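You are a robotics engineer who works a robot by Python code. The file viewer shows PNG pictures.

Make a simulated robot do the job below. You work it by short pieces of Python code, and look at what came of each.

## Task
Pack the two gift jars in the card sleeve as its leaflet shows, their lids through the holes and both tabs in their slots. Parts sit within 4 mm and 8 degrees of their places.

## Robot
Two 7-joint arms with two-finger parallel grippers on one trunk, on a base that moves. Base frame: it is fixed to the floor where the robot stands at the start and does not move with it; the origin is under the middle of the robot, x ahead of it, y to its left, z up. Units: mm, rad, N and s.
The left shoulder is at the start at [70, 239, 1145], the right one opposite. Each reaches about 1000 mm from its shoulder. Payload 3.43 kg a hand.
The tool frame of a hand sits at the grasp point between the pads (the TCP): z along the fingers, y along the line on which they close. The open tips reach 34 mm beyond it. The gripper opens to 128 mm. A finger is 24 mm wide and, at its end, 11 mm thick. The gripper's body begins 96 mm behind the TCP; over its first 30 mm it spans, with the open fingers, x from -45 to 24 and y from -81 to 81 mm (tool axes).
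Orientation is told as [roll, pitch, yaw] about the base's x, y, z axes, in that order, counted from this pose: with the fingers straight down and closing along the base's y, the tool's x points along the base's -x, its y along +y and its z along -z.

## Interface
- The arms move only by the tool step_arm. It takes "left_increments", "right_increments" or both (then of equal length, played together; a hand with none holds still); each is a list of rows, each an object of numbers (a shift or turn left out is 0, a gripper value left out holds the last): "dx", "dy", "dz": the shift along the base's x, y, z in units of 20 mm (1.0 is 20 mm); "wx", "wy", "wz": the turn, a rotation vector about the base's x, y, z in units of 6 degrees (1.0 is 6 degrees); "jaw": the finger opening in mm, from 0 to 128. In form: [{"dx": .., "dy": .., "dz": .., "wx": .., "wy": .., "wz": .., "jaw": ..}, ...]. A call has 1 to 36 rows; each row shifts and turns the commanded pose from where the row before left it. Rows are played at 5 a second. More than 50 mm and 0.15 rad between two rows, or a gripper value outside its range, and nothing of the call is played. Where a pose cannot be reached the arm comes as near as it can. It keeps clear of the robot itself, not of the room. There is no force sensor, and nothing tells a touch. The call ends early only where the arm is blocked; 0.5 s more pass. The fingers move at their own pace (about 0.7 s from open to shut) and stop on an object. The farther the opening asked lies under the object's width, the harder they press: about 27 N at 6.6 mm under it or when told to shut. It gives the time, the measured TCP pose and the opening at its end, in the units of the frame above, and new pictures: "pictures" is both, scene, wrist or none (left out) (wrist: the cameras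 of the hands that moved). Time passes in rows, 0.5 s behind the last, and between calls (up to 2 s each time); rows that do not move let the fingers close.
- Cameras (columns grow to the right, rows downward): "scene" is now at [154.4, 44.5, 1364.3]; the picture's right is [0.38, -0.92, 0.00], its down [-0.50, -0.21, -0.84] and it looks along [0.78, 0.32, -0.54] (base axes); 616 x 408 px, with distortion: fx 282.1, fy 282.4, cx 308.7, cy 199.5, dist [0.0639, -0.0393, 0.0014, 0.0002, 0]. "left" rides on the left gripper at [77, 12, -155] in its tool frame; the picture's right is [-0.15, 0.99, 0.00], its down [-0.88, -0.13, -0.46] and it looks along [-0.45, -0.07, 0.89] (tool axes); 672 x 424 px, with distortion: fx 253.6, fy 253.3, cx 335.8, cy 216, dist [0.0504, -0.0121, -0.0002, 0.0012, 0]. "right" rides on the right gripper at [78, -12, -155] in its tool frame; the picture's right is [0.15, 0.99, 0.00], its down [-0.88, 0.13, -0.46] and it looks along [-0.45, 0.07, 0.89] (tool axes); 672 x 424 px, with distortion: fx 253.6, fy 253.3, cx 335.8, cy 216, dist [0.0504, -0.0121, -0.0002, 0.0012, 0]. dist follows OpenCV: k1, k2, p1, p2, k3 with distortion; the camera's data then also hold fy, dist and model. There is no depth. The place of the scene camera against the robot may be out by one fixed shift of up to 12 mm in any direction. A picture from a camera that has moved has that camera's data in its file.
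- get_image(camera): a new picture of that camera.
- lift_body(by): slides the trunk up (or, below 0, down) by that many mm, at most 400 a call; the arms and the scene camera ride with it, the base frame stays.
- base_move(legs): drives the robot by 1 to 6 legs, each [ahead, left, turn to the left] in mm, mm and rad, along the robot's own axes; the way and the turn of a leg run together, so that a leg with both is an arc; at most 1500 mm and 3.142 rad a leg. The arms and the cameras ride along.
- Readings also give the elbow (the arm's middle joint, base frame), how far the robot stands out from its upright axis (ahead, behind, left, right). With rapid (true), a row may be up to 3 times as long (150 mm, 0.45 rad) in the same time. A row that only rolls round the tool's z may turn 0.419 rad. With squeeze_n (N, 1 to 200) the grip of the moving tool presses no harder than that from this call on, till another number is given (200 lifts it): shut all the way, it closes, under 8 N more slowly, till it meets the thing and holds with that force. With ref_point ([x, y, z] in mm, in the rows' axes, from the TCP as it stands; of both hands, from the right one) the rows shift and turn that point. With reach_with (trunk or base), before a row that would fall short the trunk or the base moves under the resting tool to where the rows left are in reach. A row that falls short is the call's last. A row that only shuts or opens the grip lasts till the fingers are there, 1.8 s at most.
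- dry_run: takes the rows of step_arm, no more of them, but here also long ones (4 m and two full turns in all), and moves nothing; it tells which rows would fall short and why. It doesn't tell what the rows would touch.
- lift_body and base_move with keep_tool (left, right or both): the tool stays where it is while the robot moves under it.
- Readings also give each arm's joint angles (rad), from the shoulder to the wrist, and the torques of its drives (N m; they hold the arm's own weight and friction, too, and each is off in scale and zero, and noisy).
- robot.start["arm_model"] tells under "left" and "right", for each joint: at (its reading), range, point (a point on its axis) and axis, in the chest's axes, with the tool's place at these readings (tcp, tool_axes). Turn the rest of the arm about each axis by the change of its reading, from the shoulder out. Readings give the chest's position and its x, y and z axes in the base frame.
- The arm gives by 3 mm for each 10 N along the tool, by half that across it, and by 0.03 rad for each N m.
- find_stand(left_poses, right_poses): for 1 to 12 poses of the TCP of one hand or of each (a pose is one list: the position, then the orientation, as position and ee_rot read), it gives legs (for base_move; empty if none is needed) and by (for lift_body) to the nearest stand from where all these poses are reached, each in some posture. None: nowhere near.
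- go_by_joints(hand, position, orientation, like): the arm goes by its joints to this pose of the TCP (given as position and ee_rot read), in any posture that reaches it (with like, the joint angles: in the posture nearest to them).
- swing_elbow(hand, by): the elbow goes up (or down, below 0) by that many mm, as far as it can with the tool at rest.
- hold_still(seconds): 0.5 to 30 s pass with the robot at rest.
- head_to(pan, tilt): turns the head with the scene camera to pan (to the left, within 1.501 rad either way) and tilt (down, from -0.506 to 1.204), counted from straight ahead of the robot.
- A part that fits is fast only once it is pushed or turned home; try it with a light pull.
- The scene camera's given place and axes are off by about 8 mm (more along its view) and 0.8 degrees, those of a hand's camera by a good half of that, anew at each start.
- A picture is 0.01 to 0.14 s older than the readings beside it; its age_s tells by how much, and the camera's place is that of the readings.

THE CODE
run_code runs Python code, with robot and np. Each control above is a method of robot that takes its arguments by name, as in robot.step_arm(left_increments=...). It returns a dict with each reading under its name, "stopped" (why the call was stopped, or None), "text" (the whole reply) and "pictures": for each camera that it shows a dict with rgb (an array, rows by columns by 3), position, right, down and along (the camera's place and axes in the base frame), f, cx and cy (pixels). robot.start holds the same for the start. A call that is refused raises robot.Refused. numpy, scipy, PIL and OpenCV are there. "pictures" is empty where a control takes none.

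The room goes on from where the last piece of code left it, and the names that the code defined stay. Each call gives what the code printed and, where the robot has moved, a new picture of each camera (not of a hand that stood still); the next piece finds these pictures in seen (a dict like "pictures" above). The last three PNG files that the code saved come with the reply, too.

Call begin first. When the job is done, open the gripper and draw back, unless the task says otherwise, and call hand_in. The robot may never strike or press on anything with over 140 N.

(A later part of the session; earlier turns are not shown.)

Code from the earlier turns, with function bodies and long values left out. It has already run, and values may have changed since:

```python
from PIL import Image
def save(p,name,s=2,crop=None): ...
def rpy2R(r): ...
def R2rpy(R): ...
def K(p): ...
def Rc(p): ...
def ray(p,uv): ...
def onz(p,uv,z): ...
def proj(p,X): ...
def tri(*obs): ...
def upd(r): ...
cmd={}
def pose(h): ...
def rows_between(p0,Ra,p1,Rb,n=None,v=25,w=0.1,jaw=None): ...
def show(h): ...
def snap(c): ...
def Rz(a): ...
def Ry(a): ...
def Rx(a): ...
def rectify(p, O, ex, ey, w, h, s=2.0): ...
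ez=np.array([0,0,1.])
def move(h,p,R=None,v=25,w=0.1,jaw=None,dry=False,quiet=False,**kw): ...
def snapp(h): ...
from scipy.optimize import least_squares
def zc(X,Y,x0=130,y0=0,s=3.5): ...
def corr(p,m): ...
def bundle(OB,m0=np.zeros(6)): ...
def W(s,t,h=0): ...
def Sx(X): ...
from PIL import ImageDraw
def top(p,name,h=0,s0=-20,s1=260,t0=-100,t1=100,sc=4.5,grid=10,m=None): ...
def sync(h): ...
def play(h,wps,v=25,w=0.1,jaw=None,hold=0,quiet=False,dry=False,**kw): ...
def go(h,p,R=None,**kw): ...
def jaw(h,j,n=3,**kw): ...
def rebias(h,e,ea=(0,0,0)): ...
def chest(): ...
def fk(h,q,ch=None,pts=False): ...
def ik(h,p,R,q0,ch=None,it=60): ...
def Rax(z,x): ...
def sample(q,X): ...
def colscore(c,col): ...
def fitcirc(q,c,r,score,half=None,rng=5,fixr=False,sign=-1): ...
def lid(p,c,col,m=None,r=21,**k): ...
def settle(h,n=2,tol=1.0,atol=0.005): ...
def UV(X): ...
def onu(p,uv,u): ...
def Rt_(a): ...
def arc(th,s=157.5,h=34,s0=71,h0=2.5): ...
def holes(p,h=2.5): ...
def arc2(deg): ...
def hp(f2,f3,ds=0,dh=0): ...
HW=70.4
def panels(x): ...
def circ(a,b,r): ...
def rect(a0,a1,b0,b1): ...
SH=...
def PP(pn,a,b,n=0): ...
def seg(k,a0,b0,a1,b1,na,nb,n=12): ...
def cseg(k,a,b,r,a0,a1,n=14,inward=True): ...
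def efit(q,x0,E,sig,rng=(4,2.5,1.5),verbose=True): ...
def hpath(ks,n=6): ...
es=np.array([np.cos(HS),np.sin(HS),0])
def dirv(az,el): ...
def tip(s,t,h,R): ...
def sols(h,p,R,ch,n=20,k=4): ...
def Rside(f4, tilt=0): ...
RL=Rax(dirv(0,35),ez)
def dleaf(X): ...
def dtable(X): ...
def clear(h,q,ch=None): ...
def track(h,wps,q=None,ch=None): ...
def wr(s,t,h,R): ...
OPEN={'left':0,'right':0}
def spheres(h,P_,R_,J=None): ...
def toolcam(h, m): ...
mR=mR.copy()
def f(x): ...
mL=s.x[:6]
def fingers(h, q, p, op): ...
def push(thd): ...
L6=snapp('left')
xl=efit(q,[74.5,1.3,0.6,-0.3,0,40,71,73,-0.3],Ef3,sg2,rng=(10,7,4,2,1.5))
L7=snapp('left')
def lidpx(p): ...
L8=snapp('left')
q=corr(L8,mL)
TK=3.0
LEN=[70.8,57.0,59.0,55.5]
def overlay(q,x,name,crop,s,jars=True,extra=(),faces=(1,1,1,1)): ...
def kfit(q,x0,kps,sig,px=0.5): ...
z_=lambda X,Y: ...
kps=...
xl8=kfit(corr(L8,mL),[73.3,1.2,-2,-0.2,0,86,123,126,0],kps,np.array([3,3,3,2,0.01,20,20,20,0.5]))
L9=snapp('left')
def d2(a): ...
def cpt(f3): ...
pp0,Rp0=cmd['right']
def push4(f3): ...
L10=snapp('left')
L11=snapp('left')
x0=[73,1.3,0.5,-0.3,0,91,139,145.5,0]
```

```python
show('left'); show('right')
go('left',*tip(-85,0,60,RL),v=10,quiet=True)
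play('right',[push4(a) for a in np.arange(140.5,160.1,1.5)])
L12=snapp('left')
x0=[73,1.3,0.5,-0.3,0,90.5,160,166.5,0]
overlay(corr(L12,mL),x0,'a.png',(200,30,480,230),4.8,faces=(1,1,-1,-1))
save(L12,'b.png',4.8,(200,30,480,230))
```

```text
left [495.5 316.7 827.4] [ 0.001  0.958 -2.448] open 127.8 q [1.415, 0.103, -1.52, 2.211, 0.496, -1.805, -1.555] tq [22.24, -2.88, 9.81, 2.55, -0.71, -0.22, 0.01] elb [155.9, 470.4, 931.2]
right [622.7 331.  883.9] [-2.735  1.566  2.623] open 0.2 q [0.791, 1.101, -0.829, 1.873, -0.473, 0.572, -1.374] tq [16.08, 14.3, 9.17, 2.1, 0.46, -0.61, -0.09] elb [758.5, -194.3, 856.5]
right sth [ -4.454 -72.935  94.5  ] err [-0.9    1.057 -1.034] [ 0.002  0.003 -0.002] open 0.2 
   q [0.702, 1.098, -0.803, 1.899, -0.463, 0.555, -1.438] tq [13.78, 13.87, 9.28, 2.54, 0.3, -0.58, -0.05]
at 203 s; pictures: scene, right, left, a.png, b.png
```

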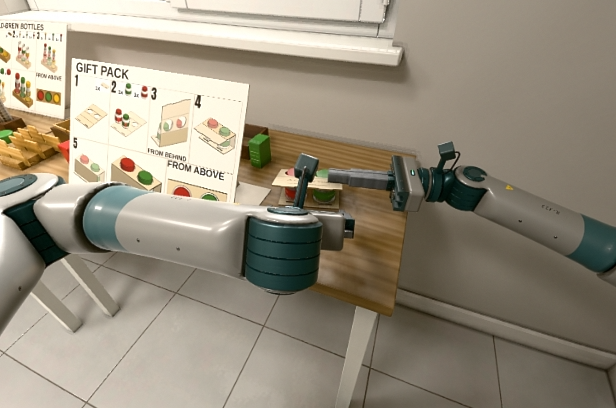

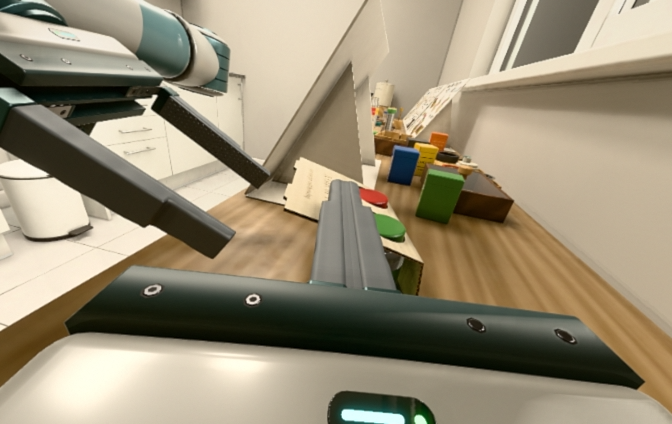

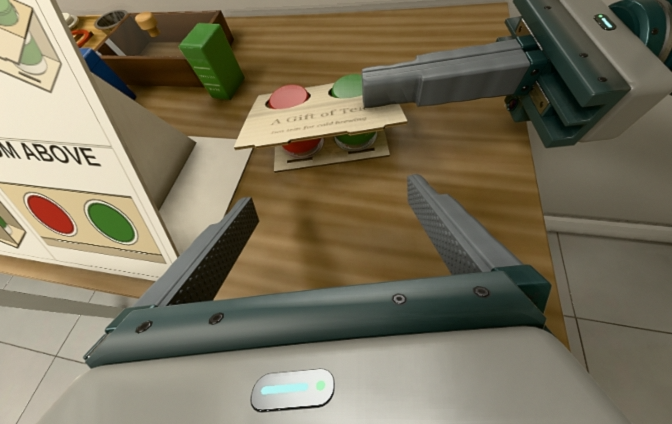

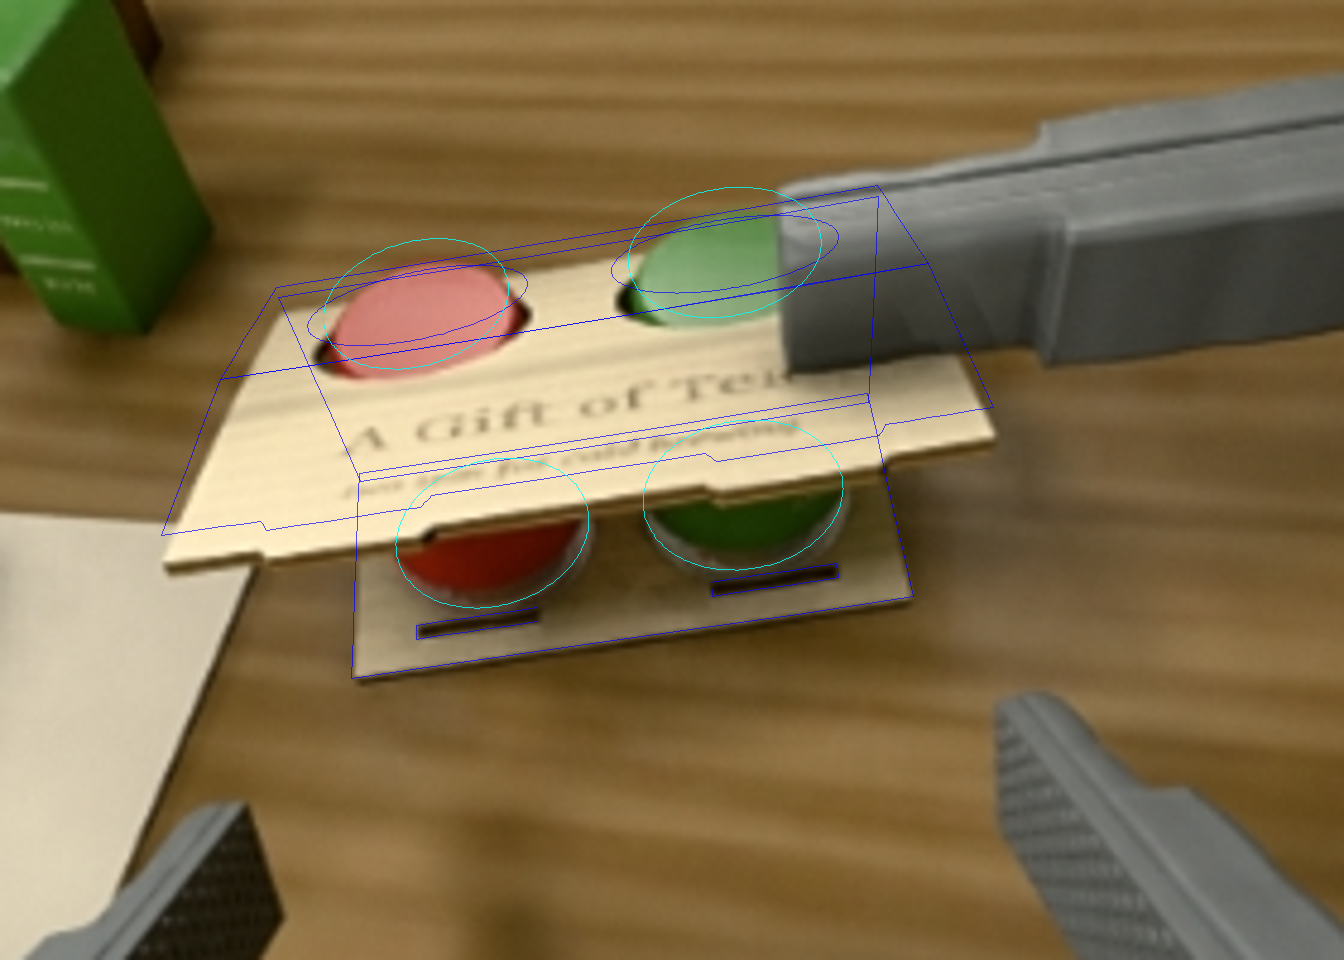

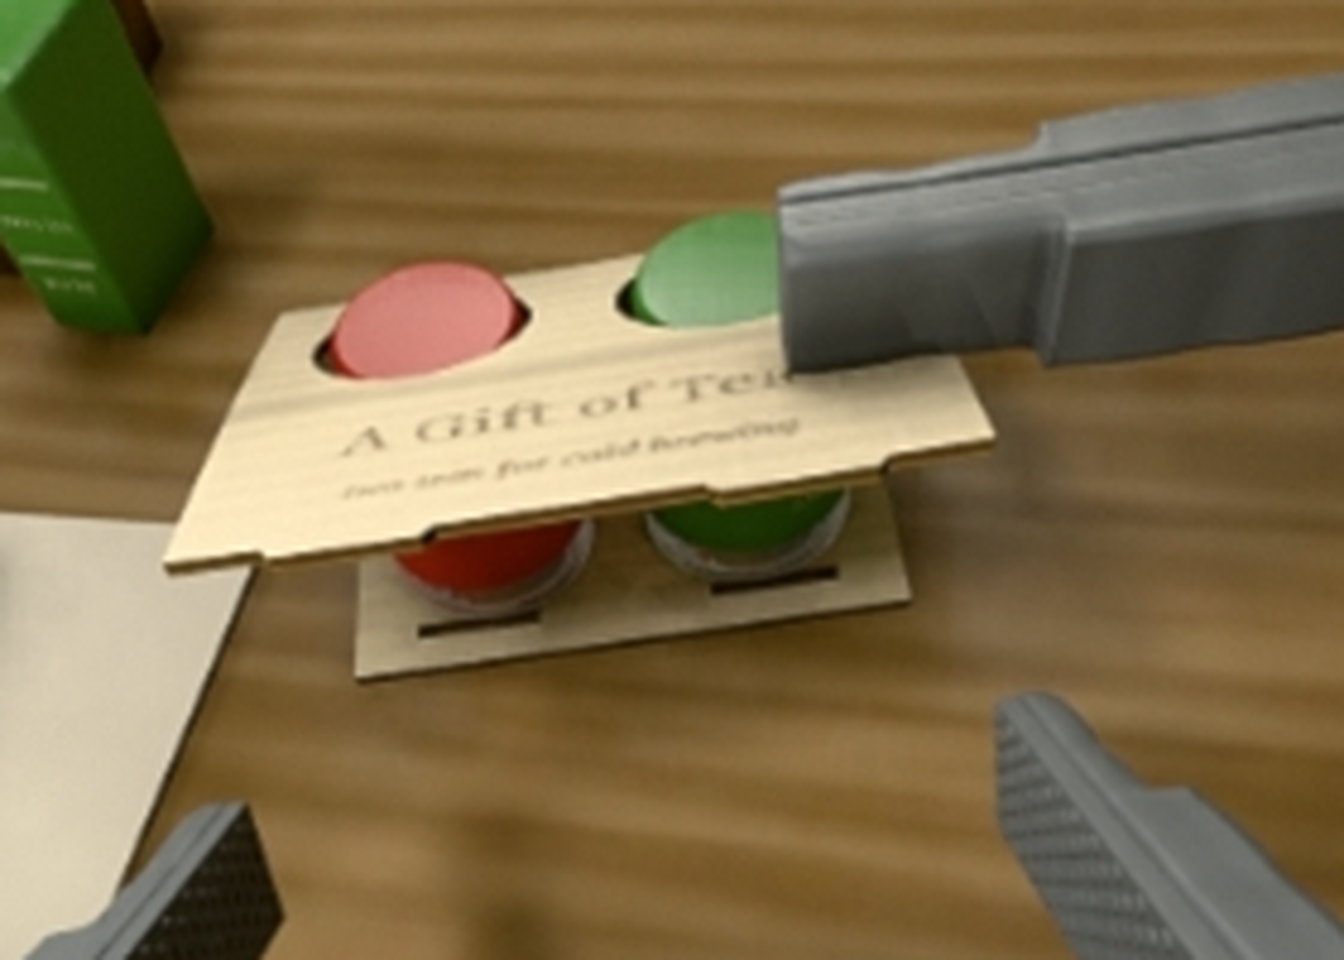

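```python
z_=lambda X,Y:zc(X,Y,200,30,4.8)
kps=[((0,0,HW,1.5),z_(357,679)),((0,0,-HW,1.5),z_(910,598)),((3,55.5,HW,-1.5),z_(164,565)),((3,55.5,-HW,-1.5),z_(995,435)),((3,55.5,-23.3,-1.5),z_(706,484)),((3,55.5,23.3,-1.5),z_(439,526)),((2,0,HW,-1.5),z_(279,313)),((2,29.5,33.2,-1.5),z_(421,337)),((0,11.75,38,1.5),z_(479,624)),((0,11.75,-38,1.5),z_(773,581))]
x12=kfit(corr(L12,mL),[73,1.3,0.5,-0.3,0,95,160,166.5,0],kps,np.array([3,3,3,2,2,20,20,20,0.5]))
R7=snapp('right')
overlay(corr(R7,mR),x12,'a.png',(260,130,460,300),6,faces=(1,-1,-1,-1))
overlay(corr(L12,mL),x12,'b.png',(200,30,480,230),4.8,faces=(1,1,-1,-1))
```

```text
x [ 75.4   1.5  -2.1  -0.2   0.7  97.4 162.6 163.   -0.2] res px [-0.3  0.1 -0.  -0.1  0.1  0.1  0.   0.2  0.3 -0.2 -1.  -0.1  0.  -0.   0.2 -0.1  0.   0.2 -0.  -0. ]
at 203 s; pictures: a.png, b.png
```

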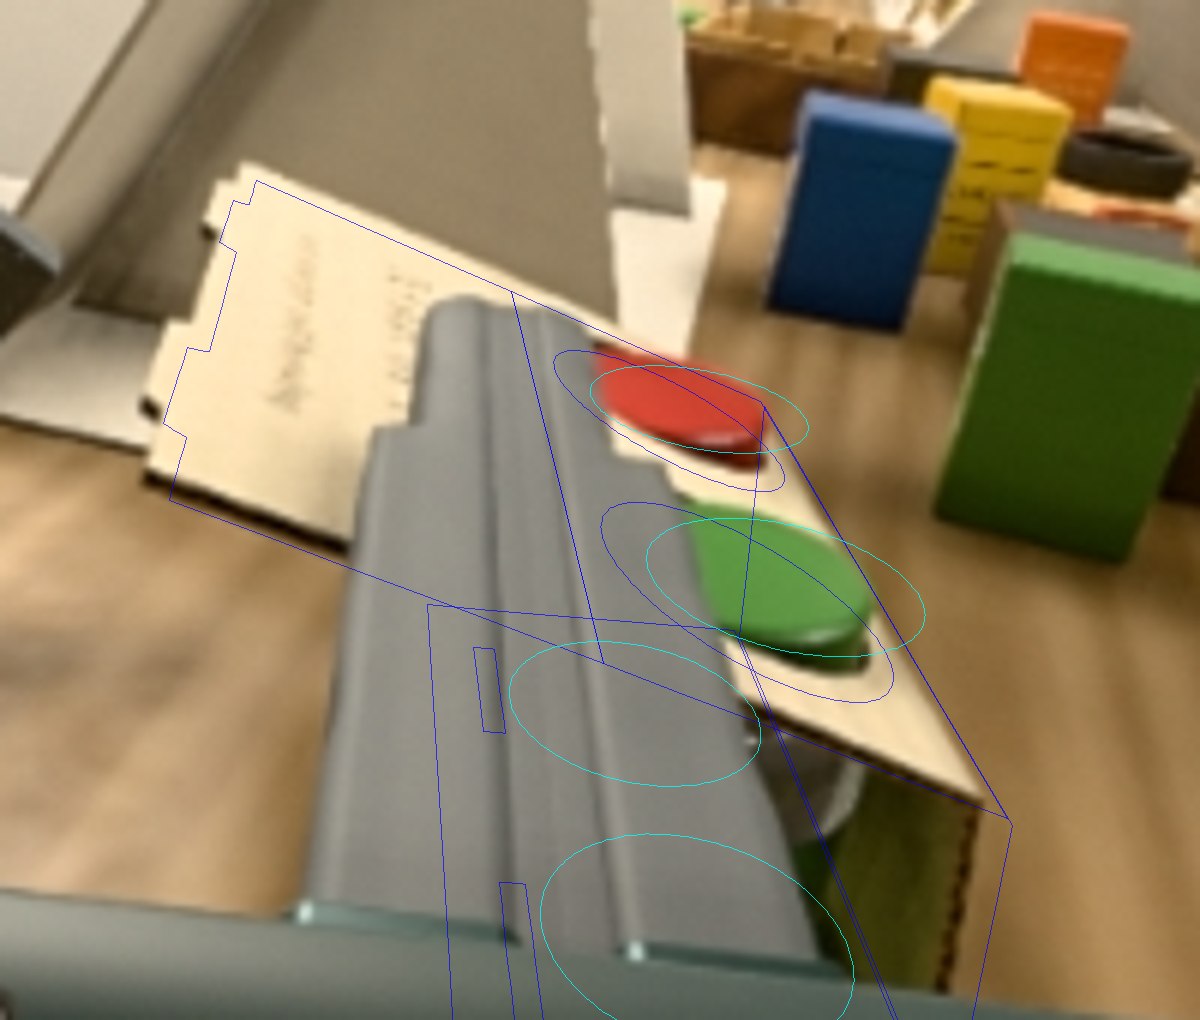

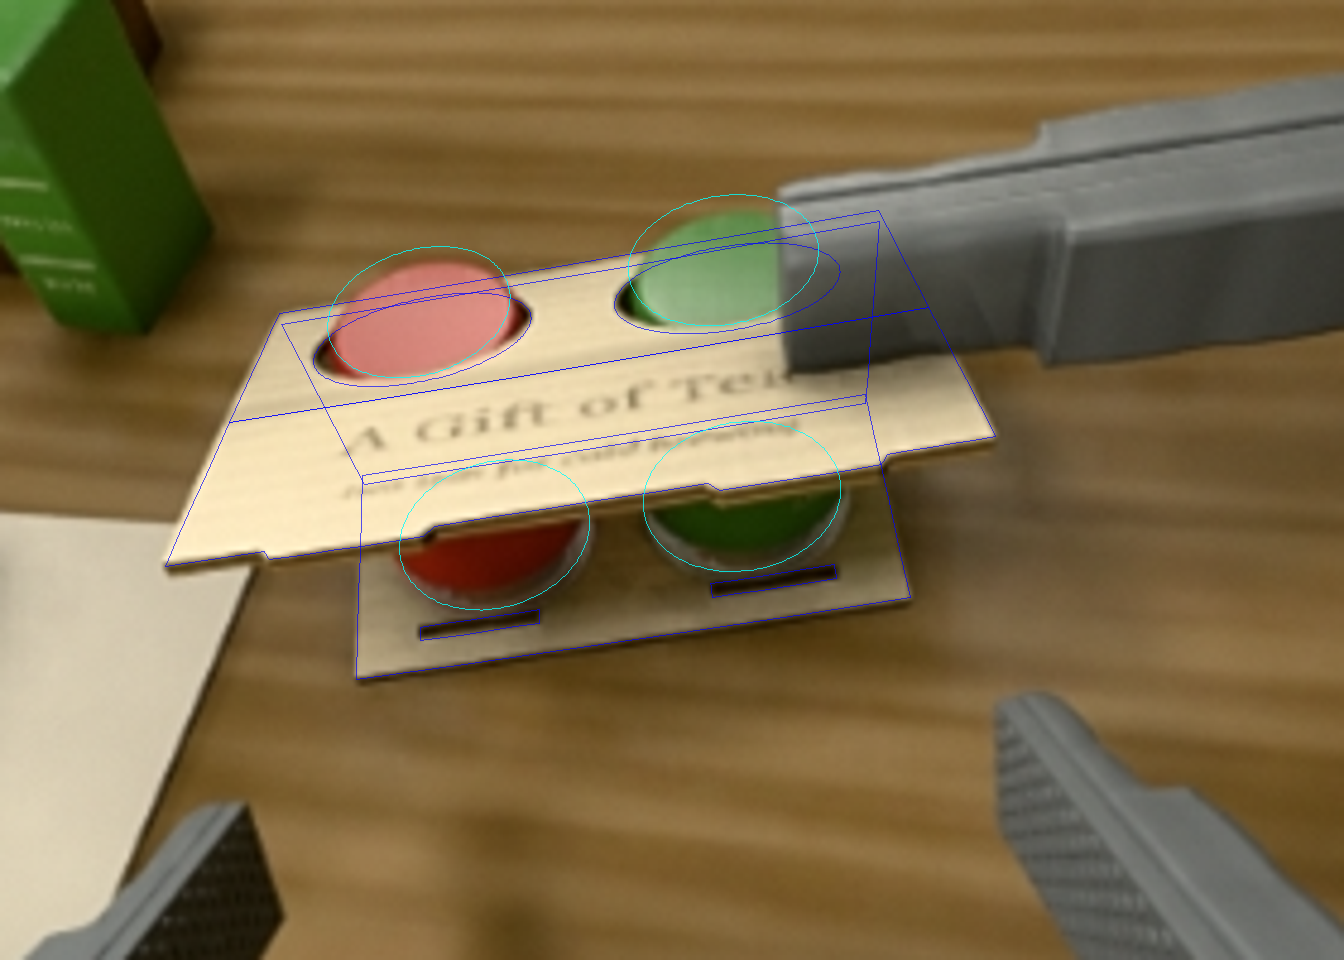

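```python
def push5(f3,ds): p,R=push4(f3); return p+ds*es,R
play('right',[push5(160+0.25*i,1.0*i) for i in range(1,7)]+[push5(a,6) for a in (163,164.5,166)])
L13=snapp('left'); R8=snapp('right')
x0=[73,1.3,0.5,-0.3,0,91,167,172,0]
overlay(corr(L13,mL),x0,'a.png',(200,30,480,230),4.8,faces=(1,1,-1,-1))
save(L13,'b.png',4.8,(200,30,480,230))
```

```text
right sth [  0.937 -72.896  85.9  ] err [ 0.849  1.096 -0.744] [ 0.003  0.005 -0.   ] open 0.2 
   q [0.688, 1.086, -0.796, 1.876, -0.463, 0.571, -1.456] tq [14.61, 14.83, 10.07, 3.04, 0.41, -0.71, -0.1]
at 205 s; pictures: scene, right, a.png, b.png
```

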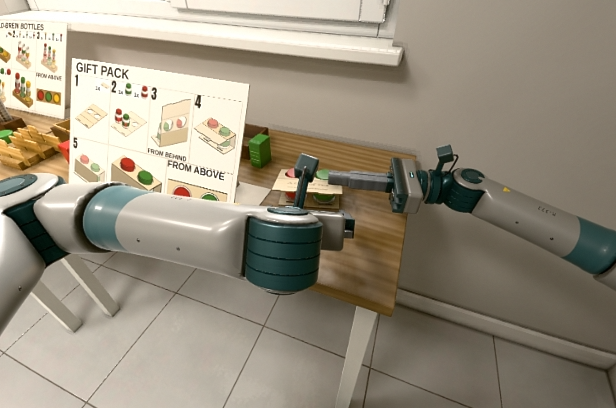

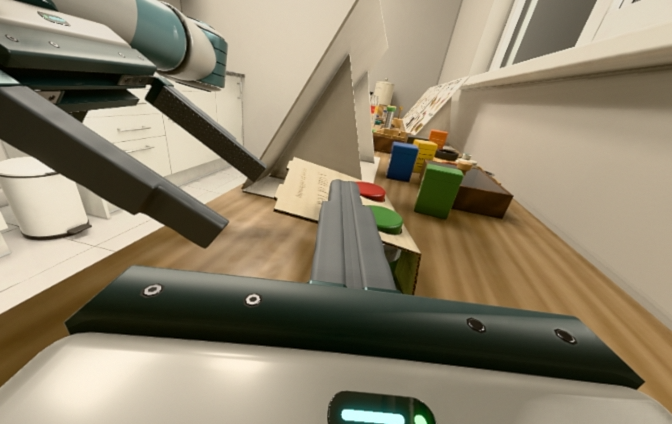

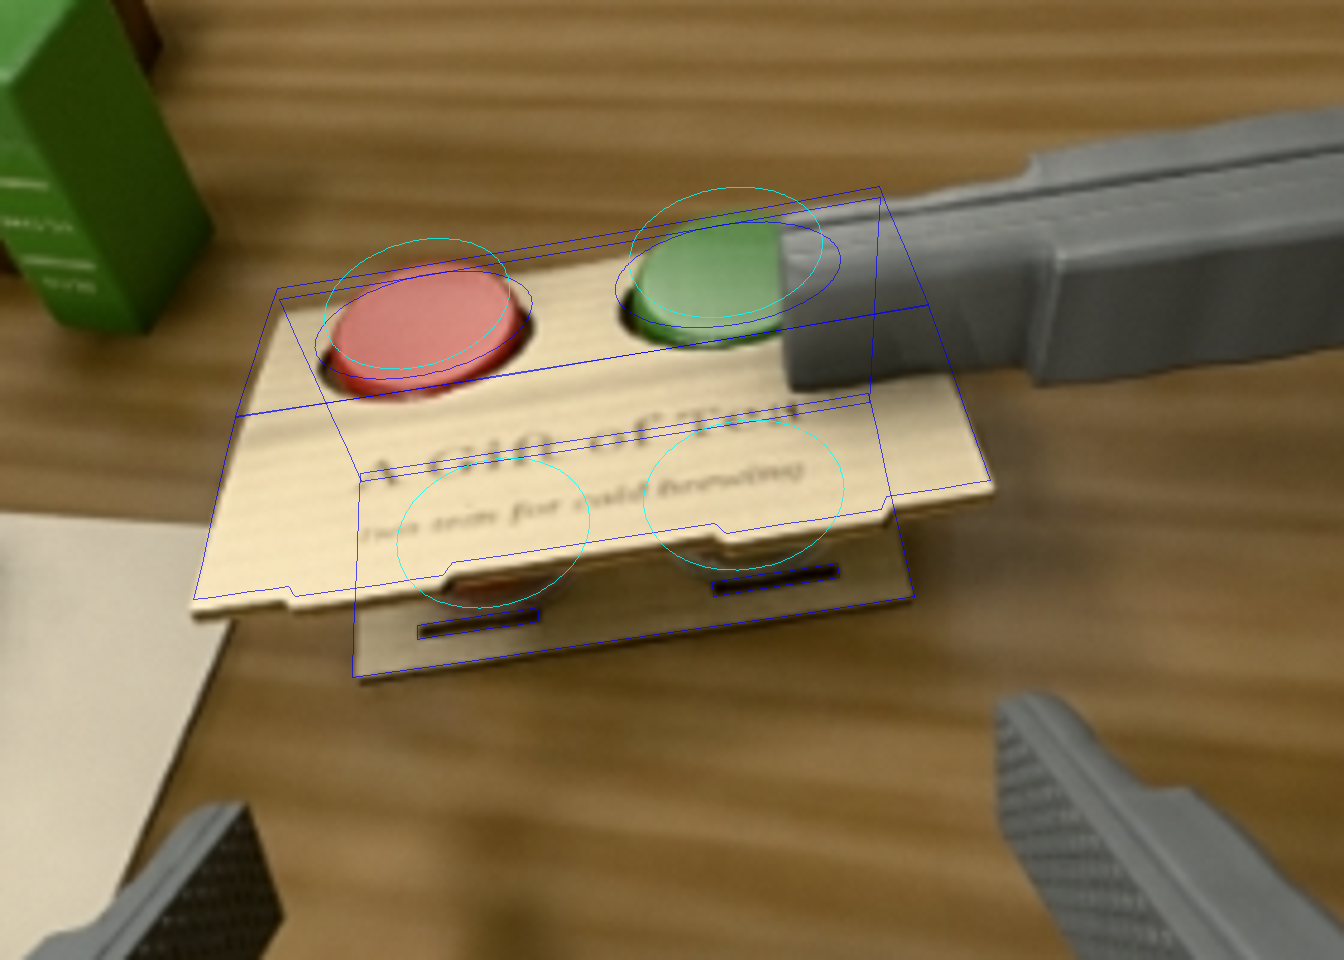

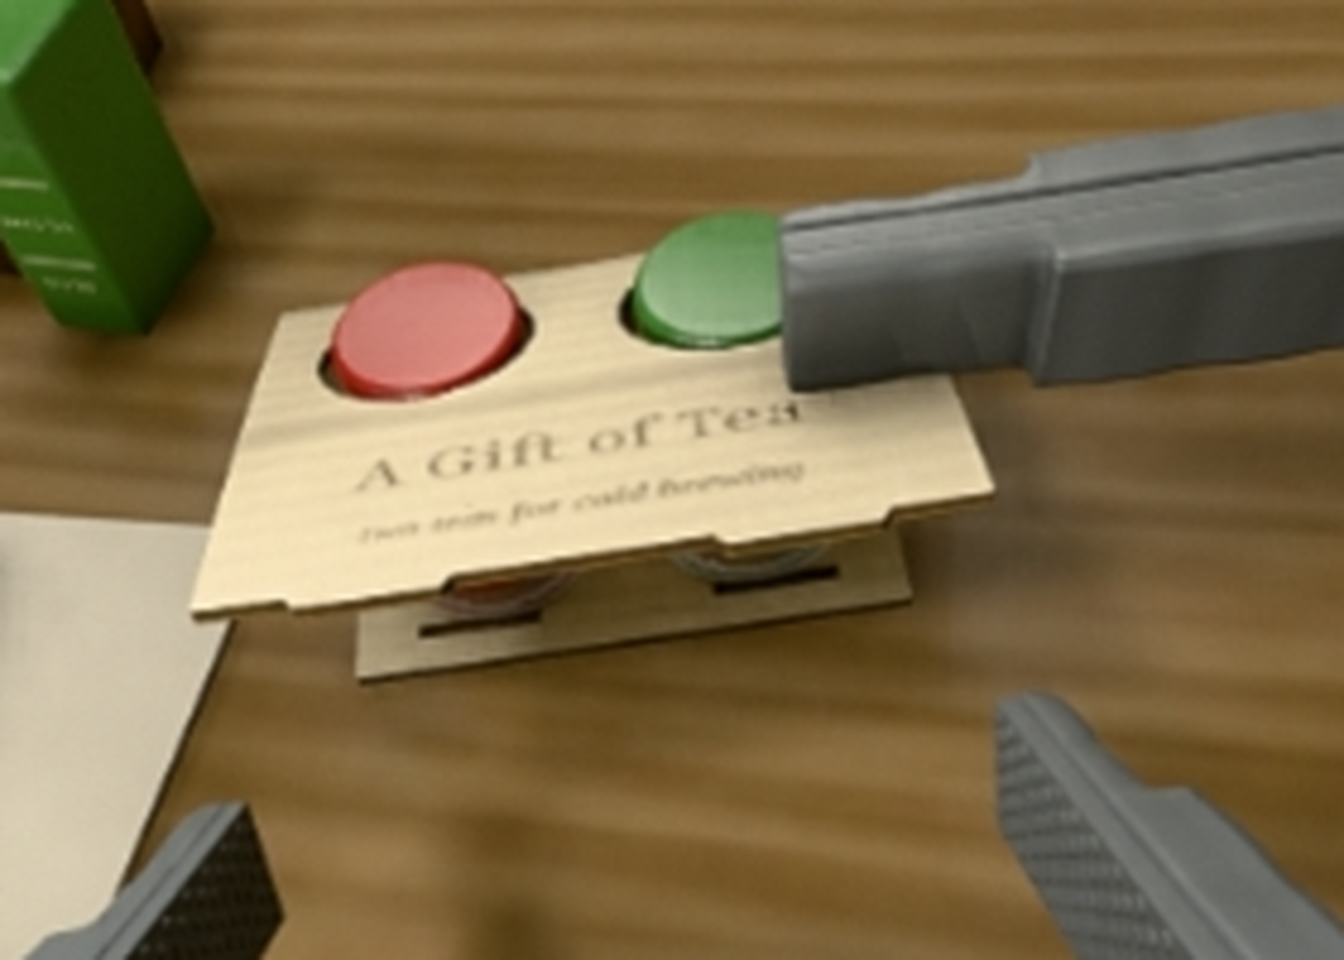

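```python
pp1,Rp1=cmd['right']
play('right',[(pp1+f*(-15.5*ez-2*es),Rp1) for f in np.linspace(0,1,11)[1:]])
L14=snapp('left'); R9=snapp('right')
x0=[73,1.3,0.5,-0.3,0,93,180,184,0]
overlay(corr(L14,mL),x0,'a.png',(200,30,480,230),4.8,faces=(1,1,-1,-1))
overlay(corr(R9,mR),x0,'b.png',(240,120,460,300),5.5,faces=(1,-1,-1,-1))
```

```text
right sth [ -2.098 -73.086  69.2  ] err [-0.186  0.905 -1.944] [ 0.004  0.005 -0.001] open 0.2 
   q [0.668, 1.082, -0.813, 1.868, -0.431, 0.569, -1.517] tq [14.18, 14.72, 9.5, 2.42, 0.58, -0.5, -0.02]
at 208 s; pictures: scene, right, a.png, b.png
```

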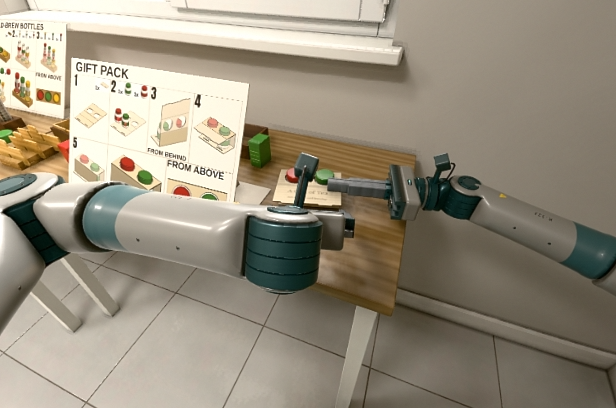

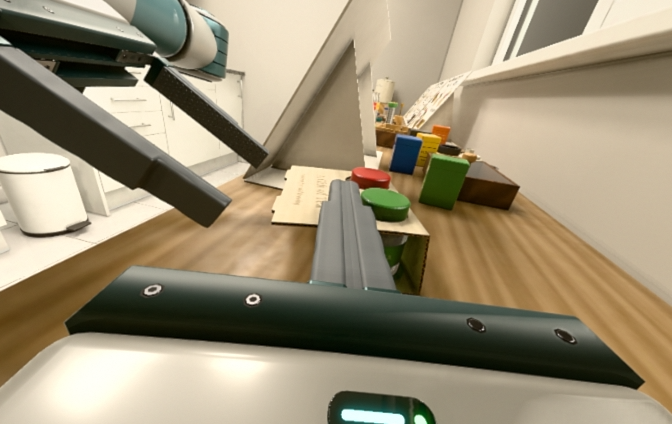

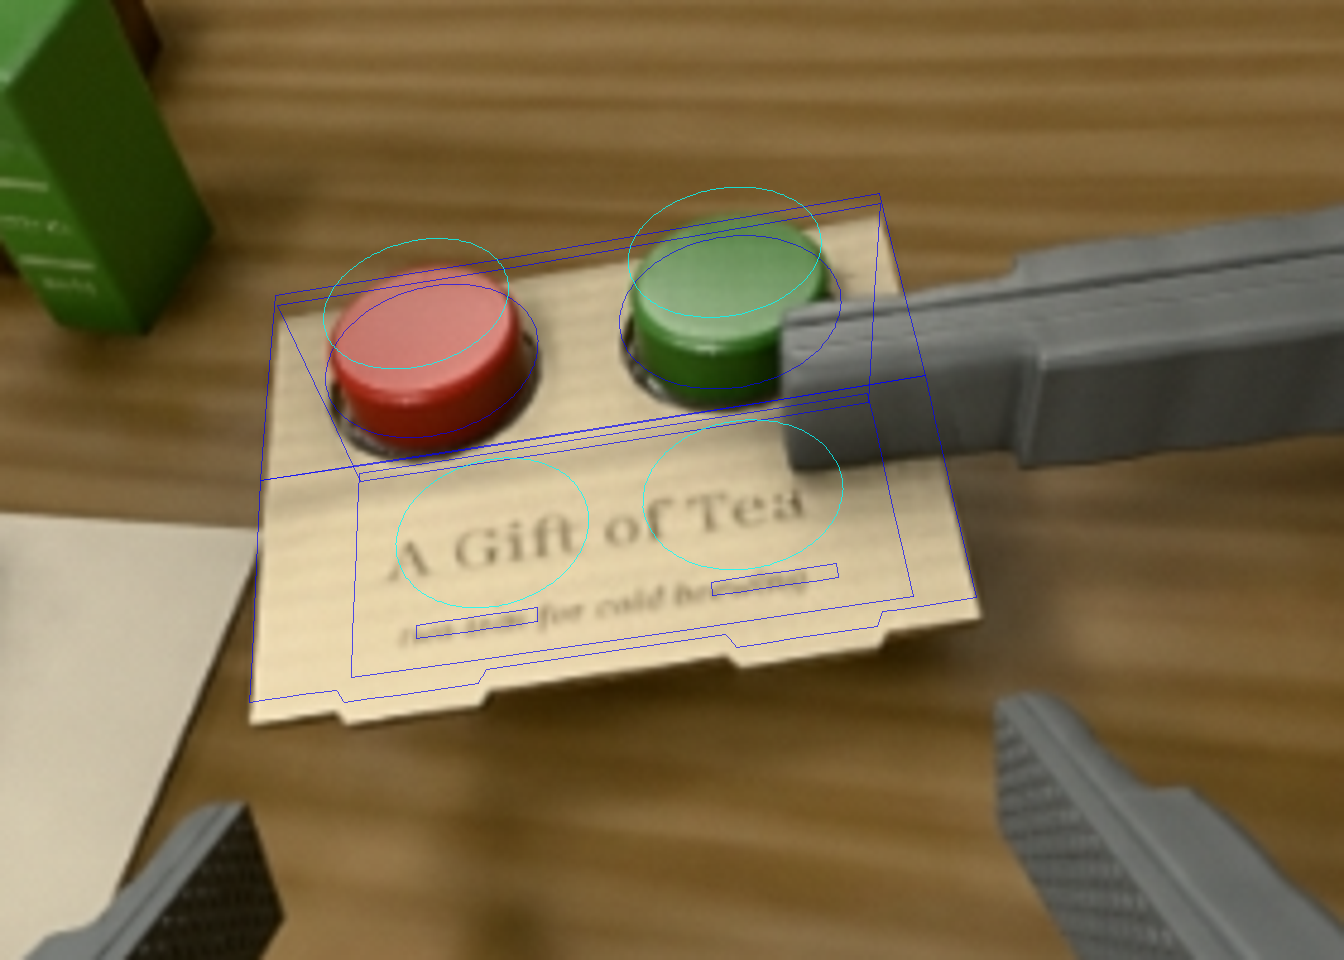

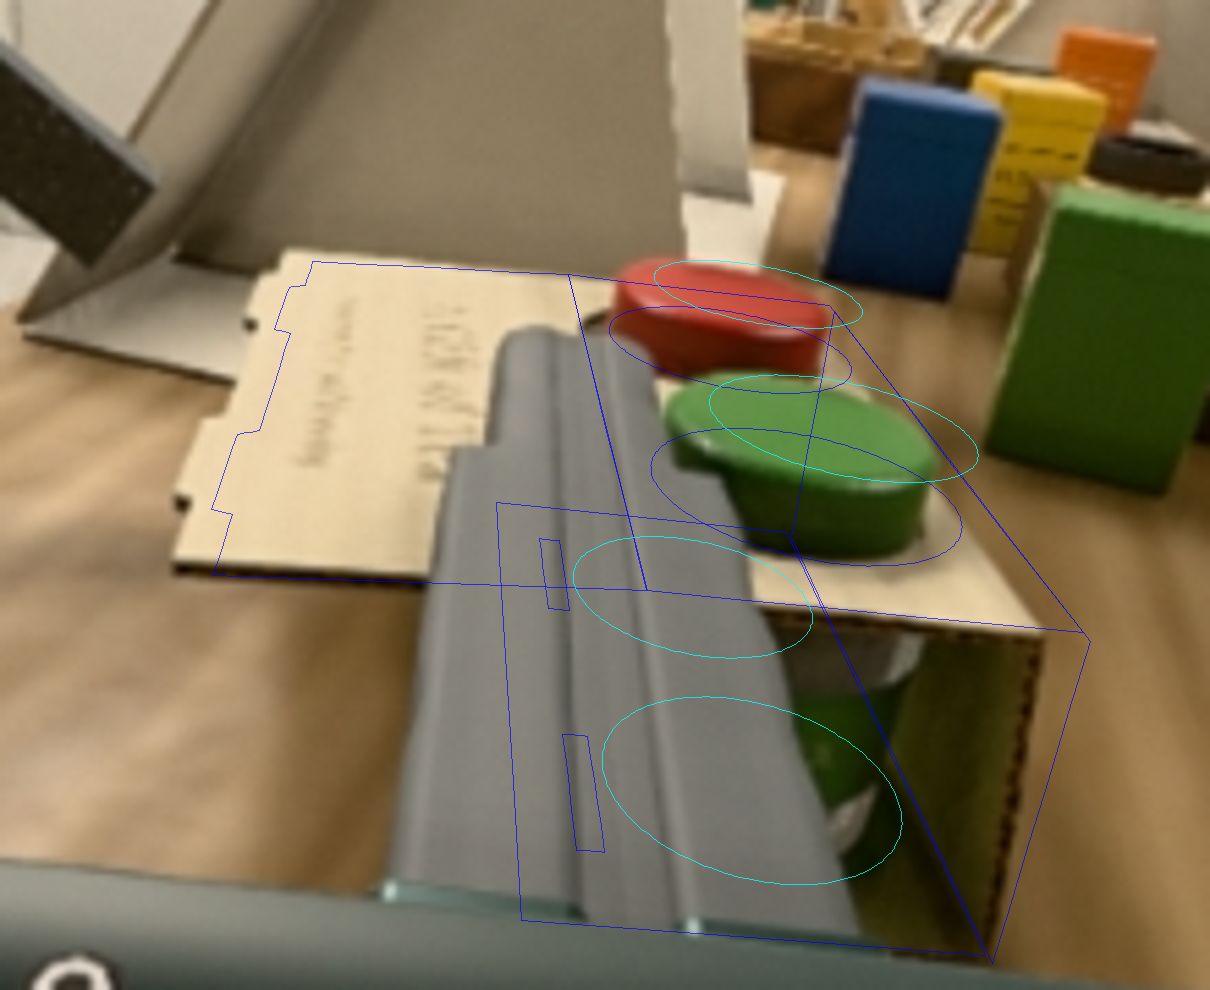

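```python
pp2,Rp2=cmd['right']
wps=[(pp2+h*ez+ds*es,Rp2) for h,ds in [(8,0),(16,2),(28,6),(42,13),(56,20),(68,24)]]
play('right',wps,v=2.5)
L15=snapp('left')
p,R=cmd['right']
go('right',p-75*R[:,2],R,v=12,quiet=True)
Rv=Rax(dirv(90,8),ez)
go('right',*tip(-10,-125,50,Rv),v=12)
R10=snapp('right')
x0=[73,1.3,0.5,-0.3,0,81,146,146,0]
overlay(corr(L15,mL),x0,'a.png',(200,30,480,230),4.8)
overlay(corr(R10,mR),x0,'b.png',(260,40,500,260),5,faces=(1,0,0,0))
```

```text
right sth [ 22.939 -74.546 139.   ] err [ 0.851 -0.554 -0.144] [0.004 0.006 0.003] open 0.2 
   q [0.846, 1.1, -0.848, 1.847, -0.475, 0.592, -1.34] tq [16.66, 13.44, 10.02, 2.38, 0.51, -0.66, -0.02]
right sth [  -8.845 -159.404   54.2  ] err [ 1.155 -0.735 -0.532] [ 0.007  0.005 -0.001] open 0.2 
   q [0.639, 1.257, -0.801, 1.822, -0.401, 0.773, -1.534] tq [13.72, 17.45, 10.0, 1.37, 0.69, -0.44, -0.04]
at 219 s; pictures: scene, right, a.png, b.png
```

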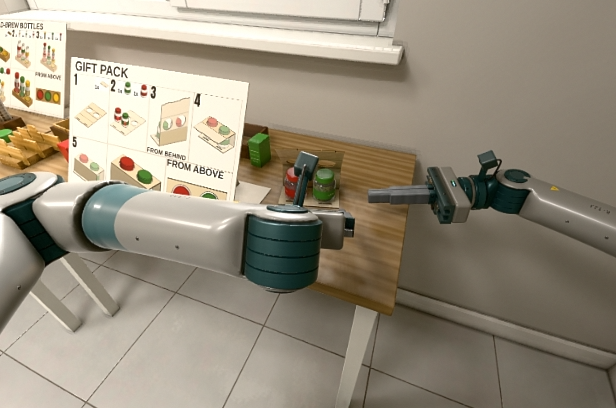

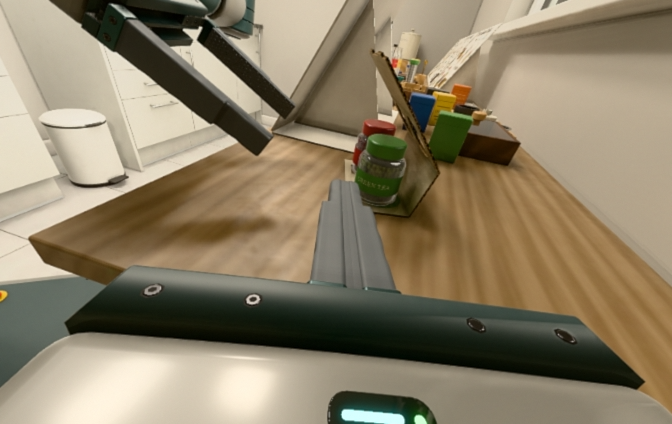

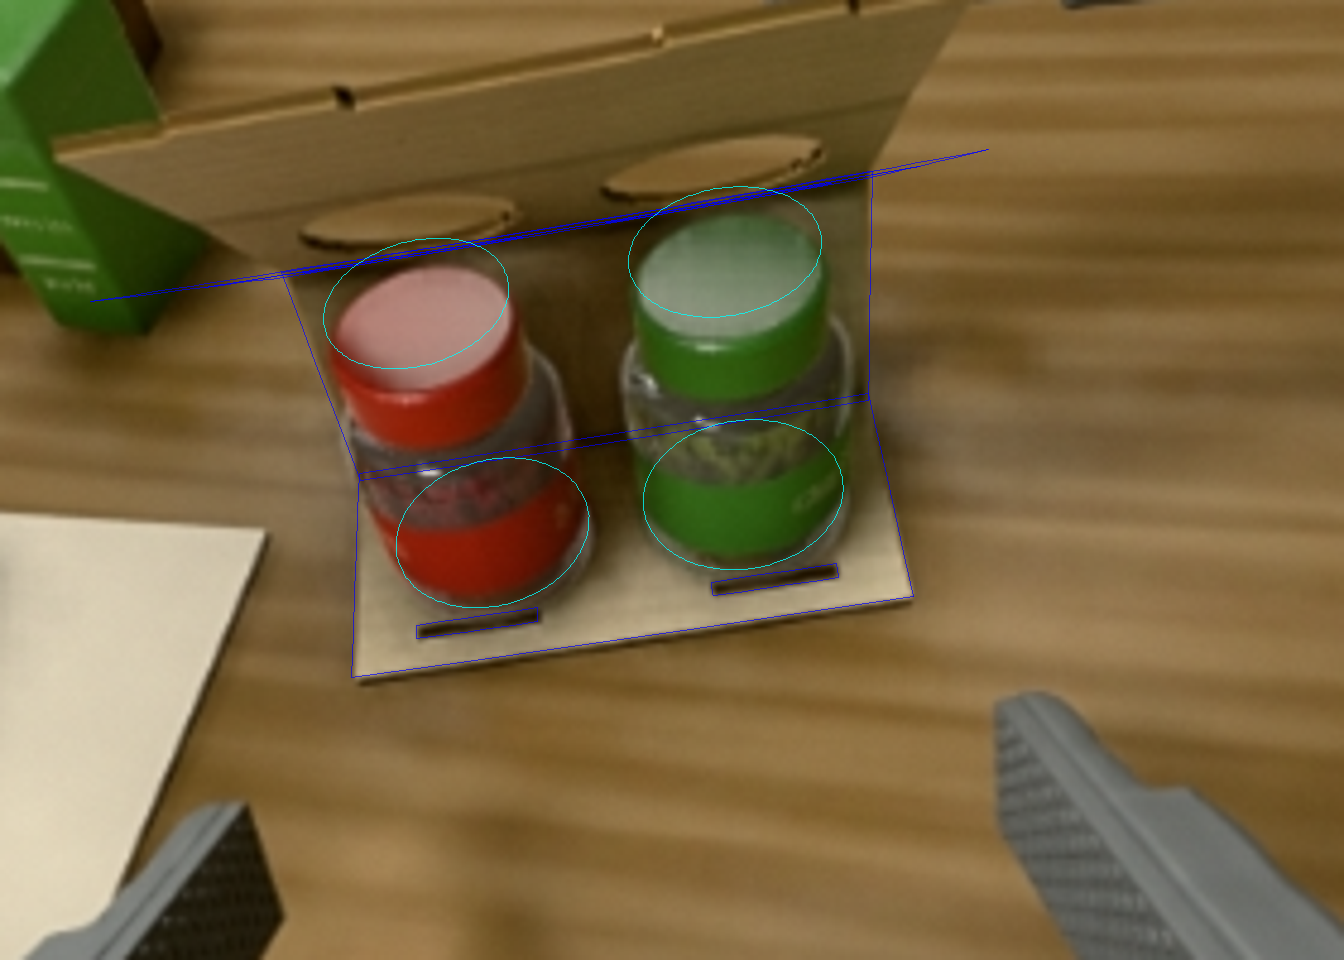

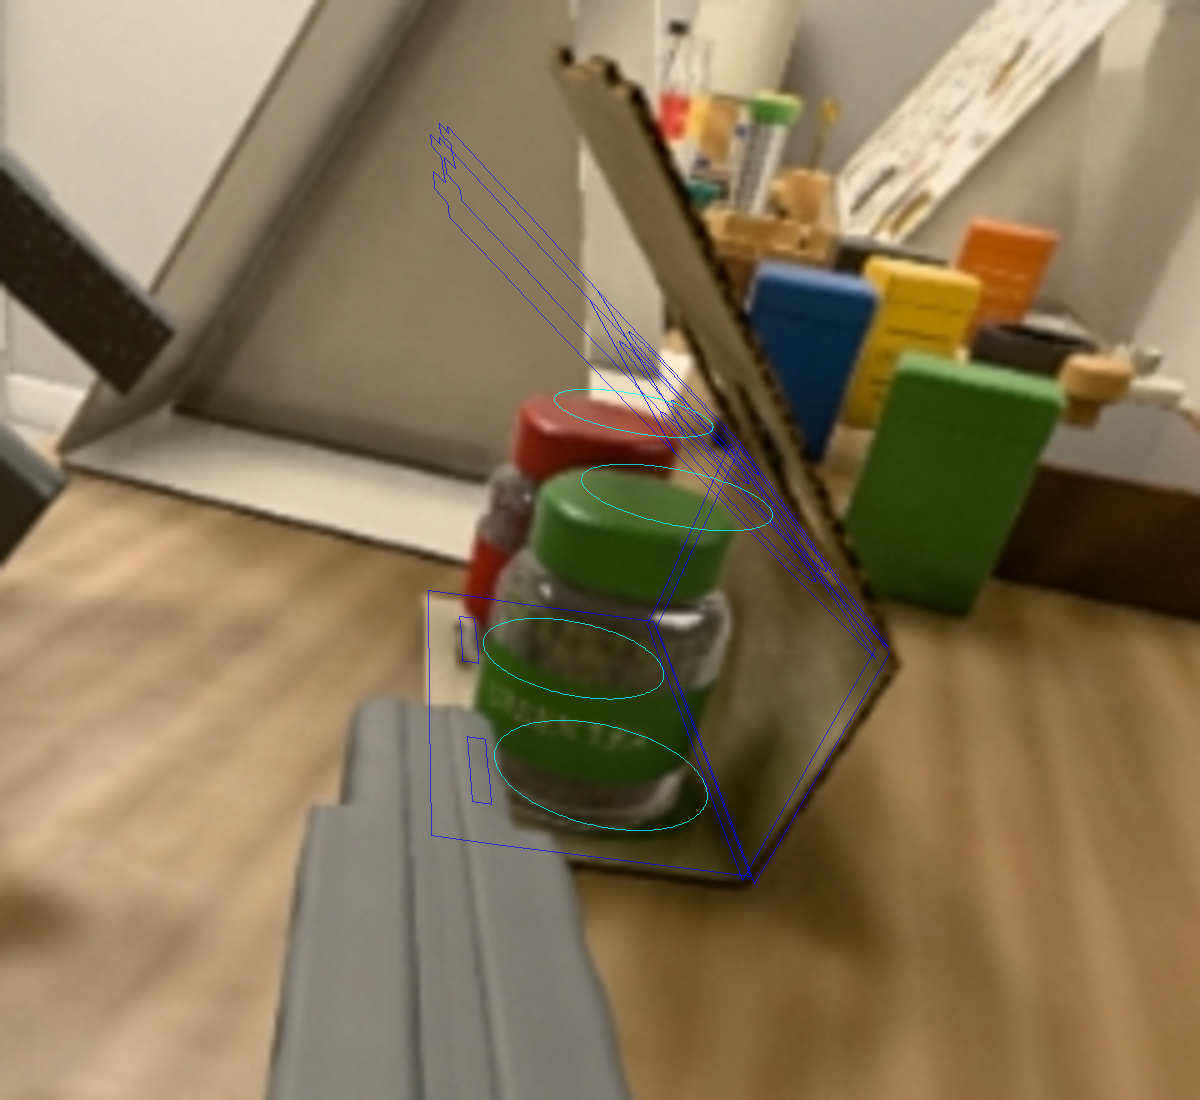

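```python
jaw('right',128,n=3); OPEN['right']=128
go('right',*tip(50,-105,48,Rv),v=12)
R11=snapp('right')
x0=[73,1.3,0.5,-0.3,0,80,134,134,0]
overlay(corr(R11,mR),x0,'a.png',(230,20,450,270),5,faces=(1,0,0,0))
save(R11,'b.png',8,(260,110,420,250))
```

```text
opening 128.1
right sth [  50.378 -135.912   52.7  ] err [ 0.378  2.757 -0.032] [-0.     0.003 -0.001] open 128.1 
   q [0.782, 1.11, -0.845, 1.623, -0.511, 0.867, -1.442] tq [17.32, 14.94, 10.15, 2.64, 0.68, -0.69, 0.02]
at 222 s; pictures: scene, right, a.png, b.png
```

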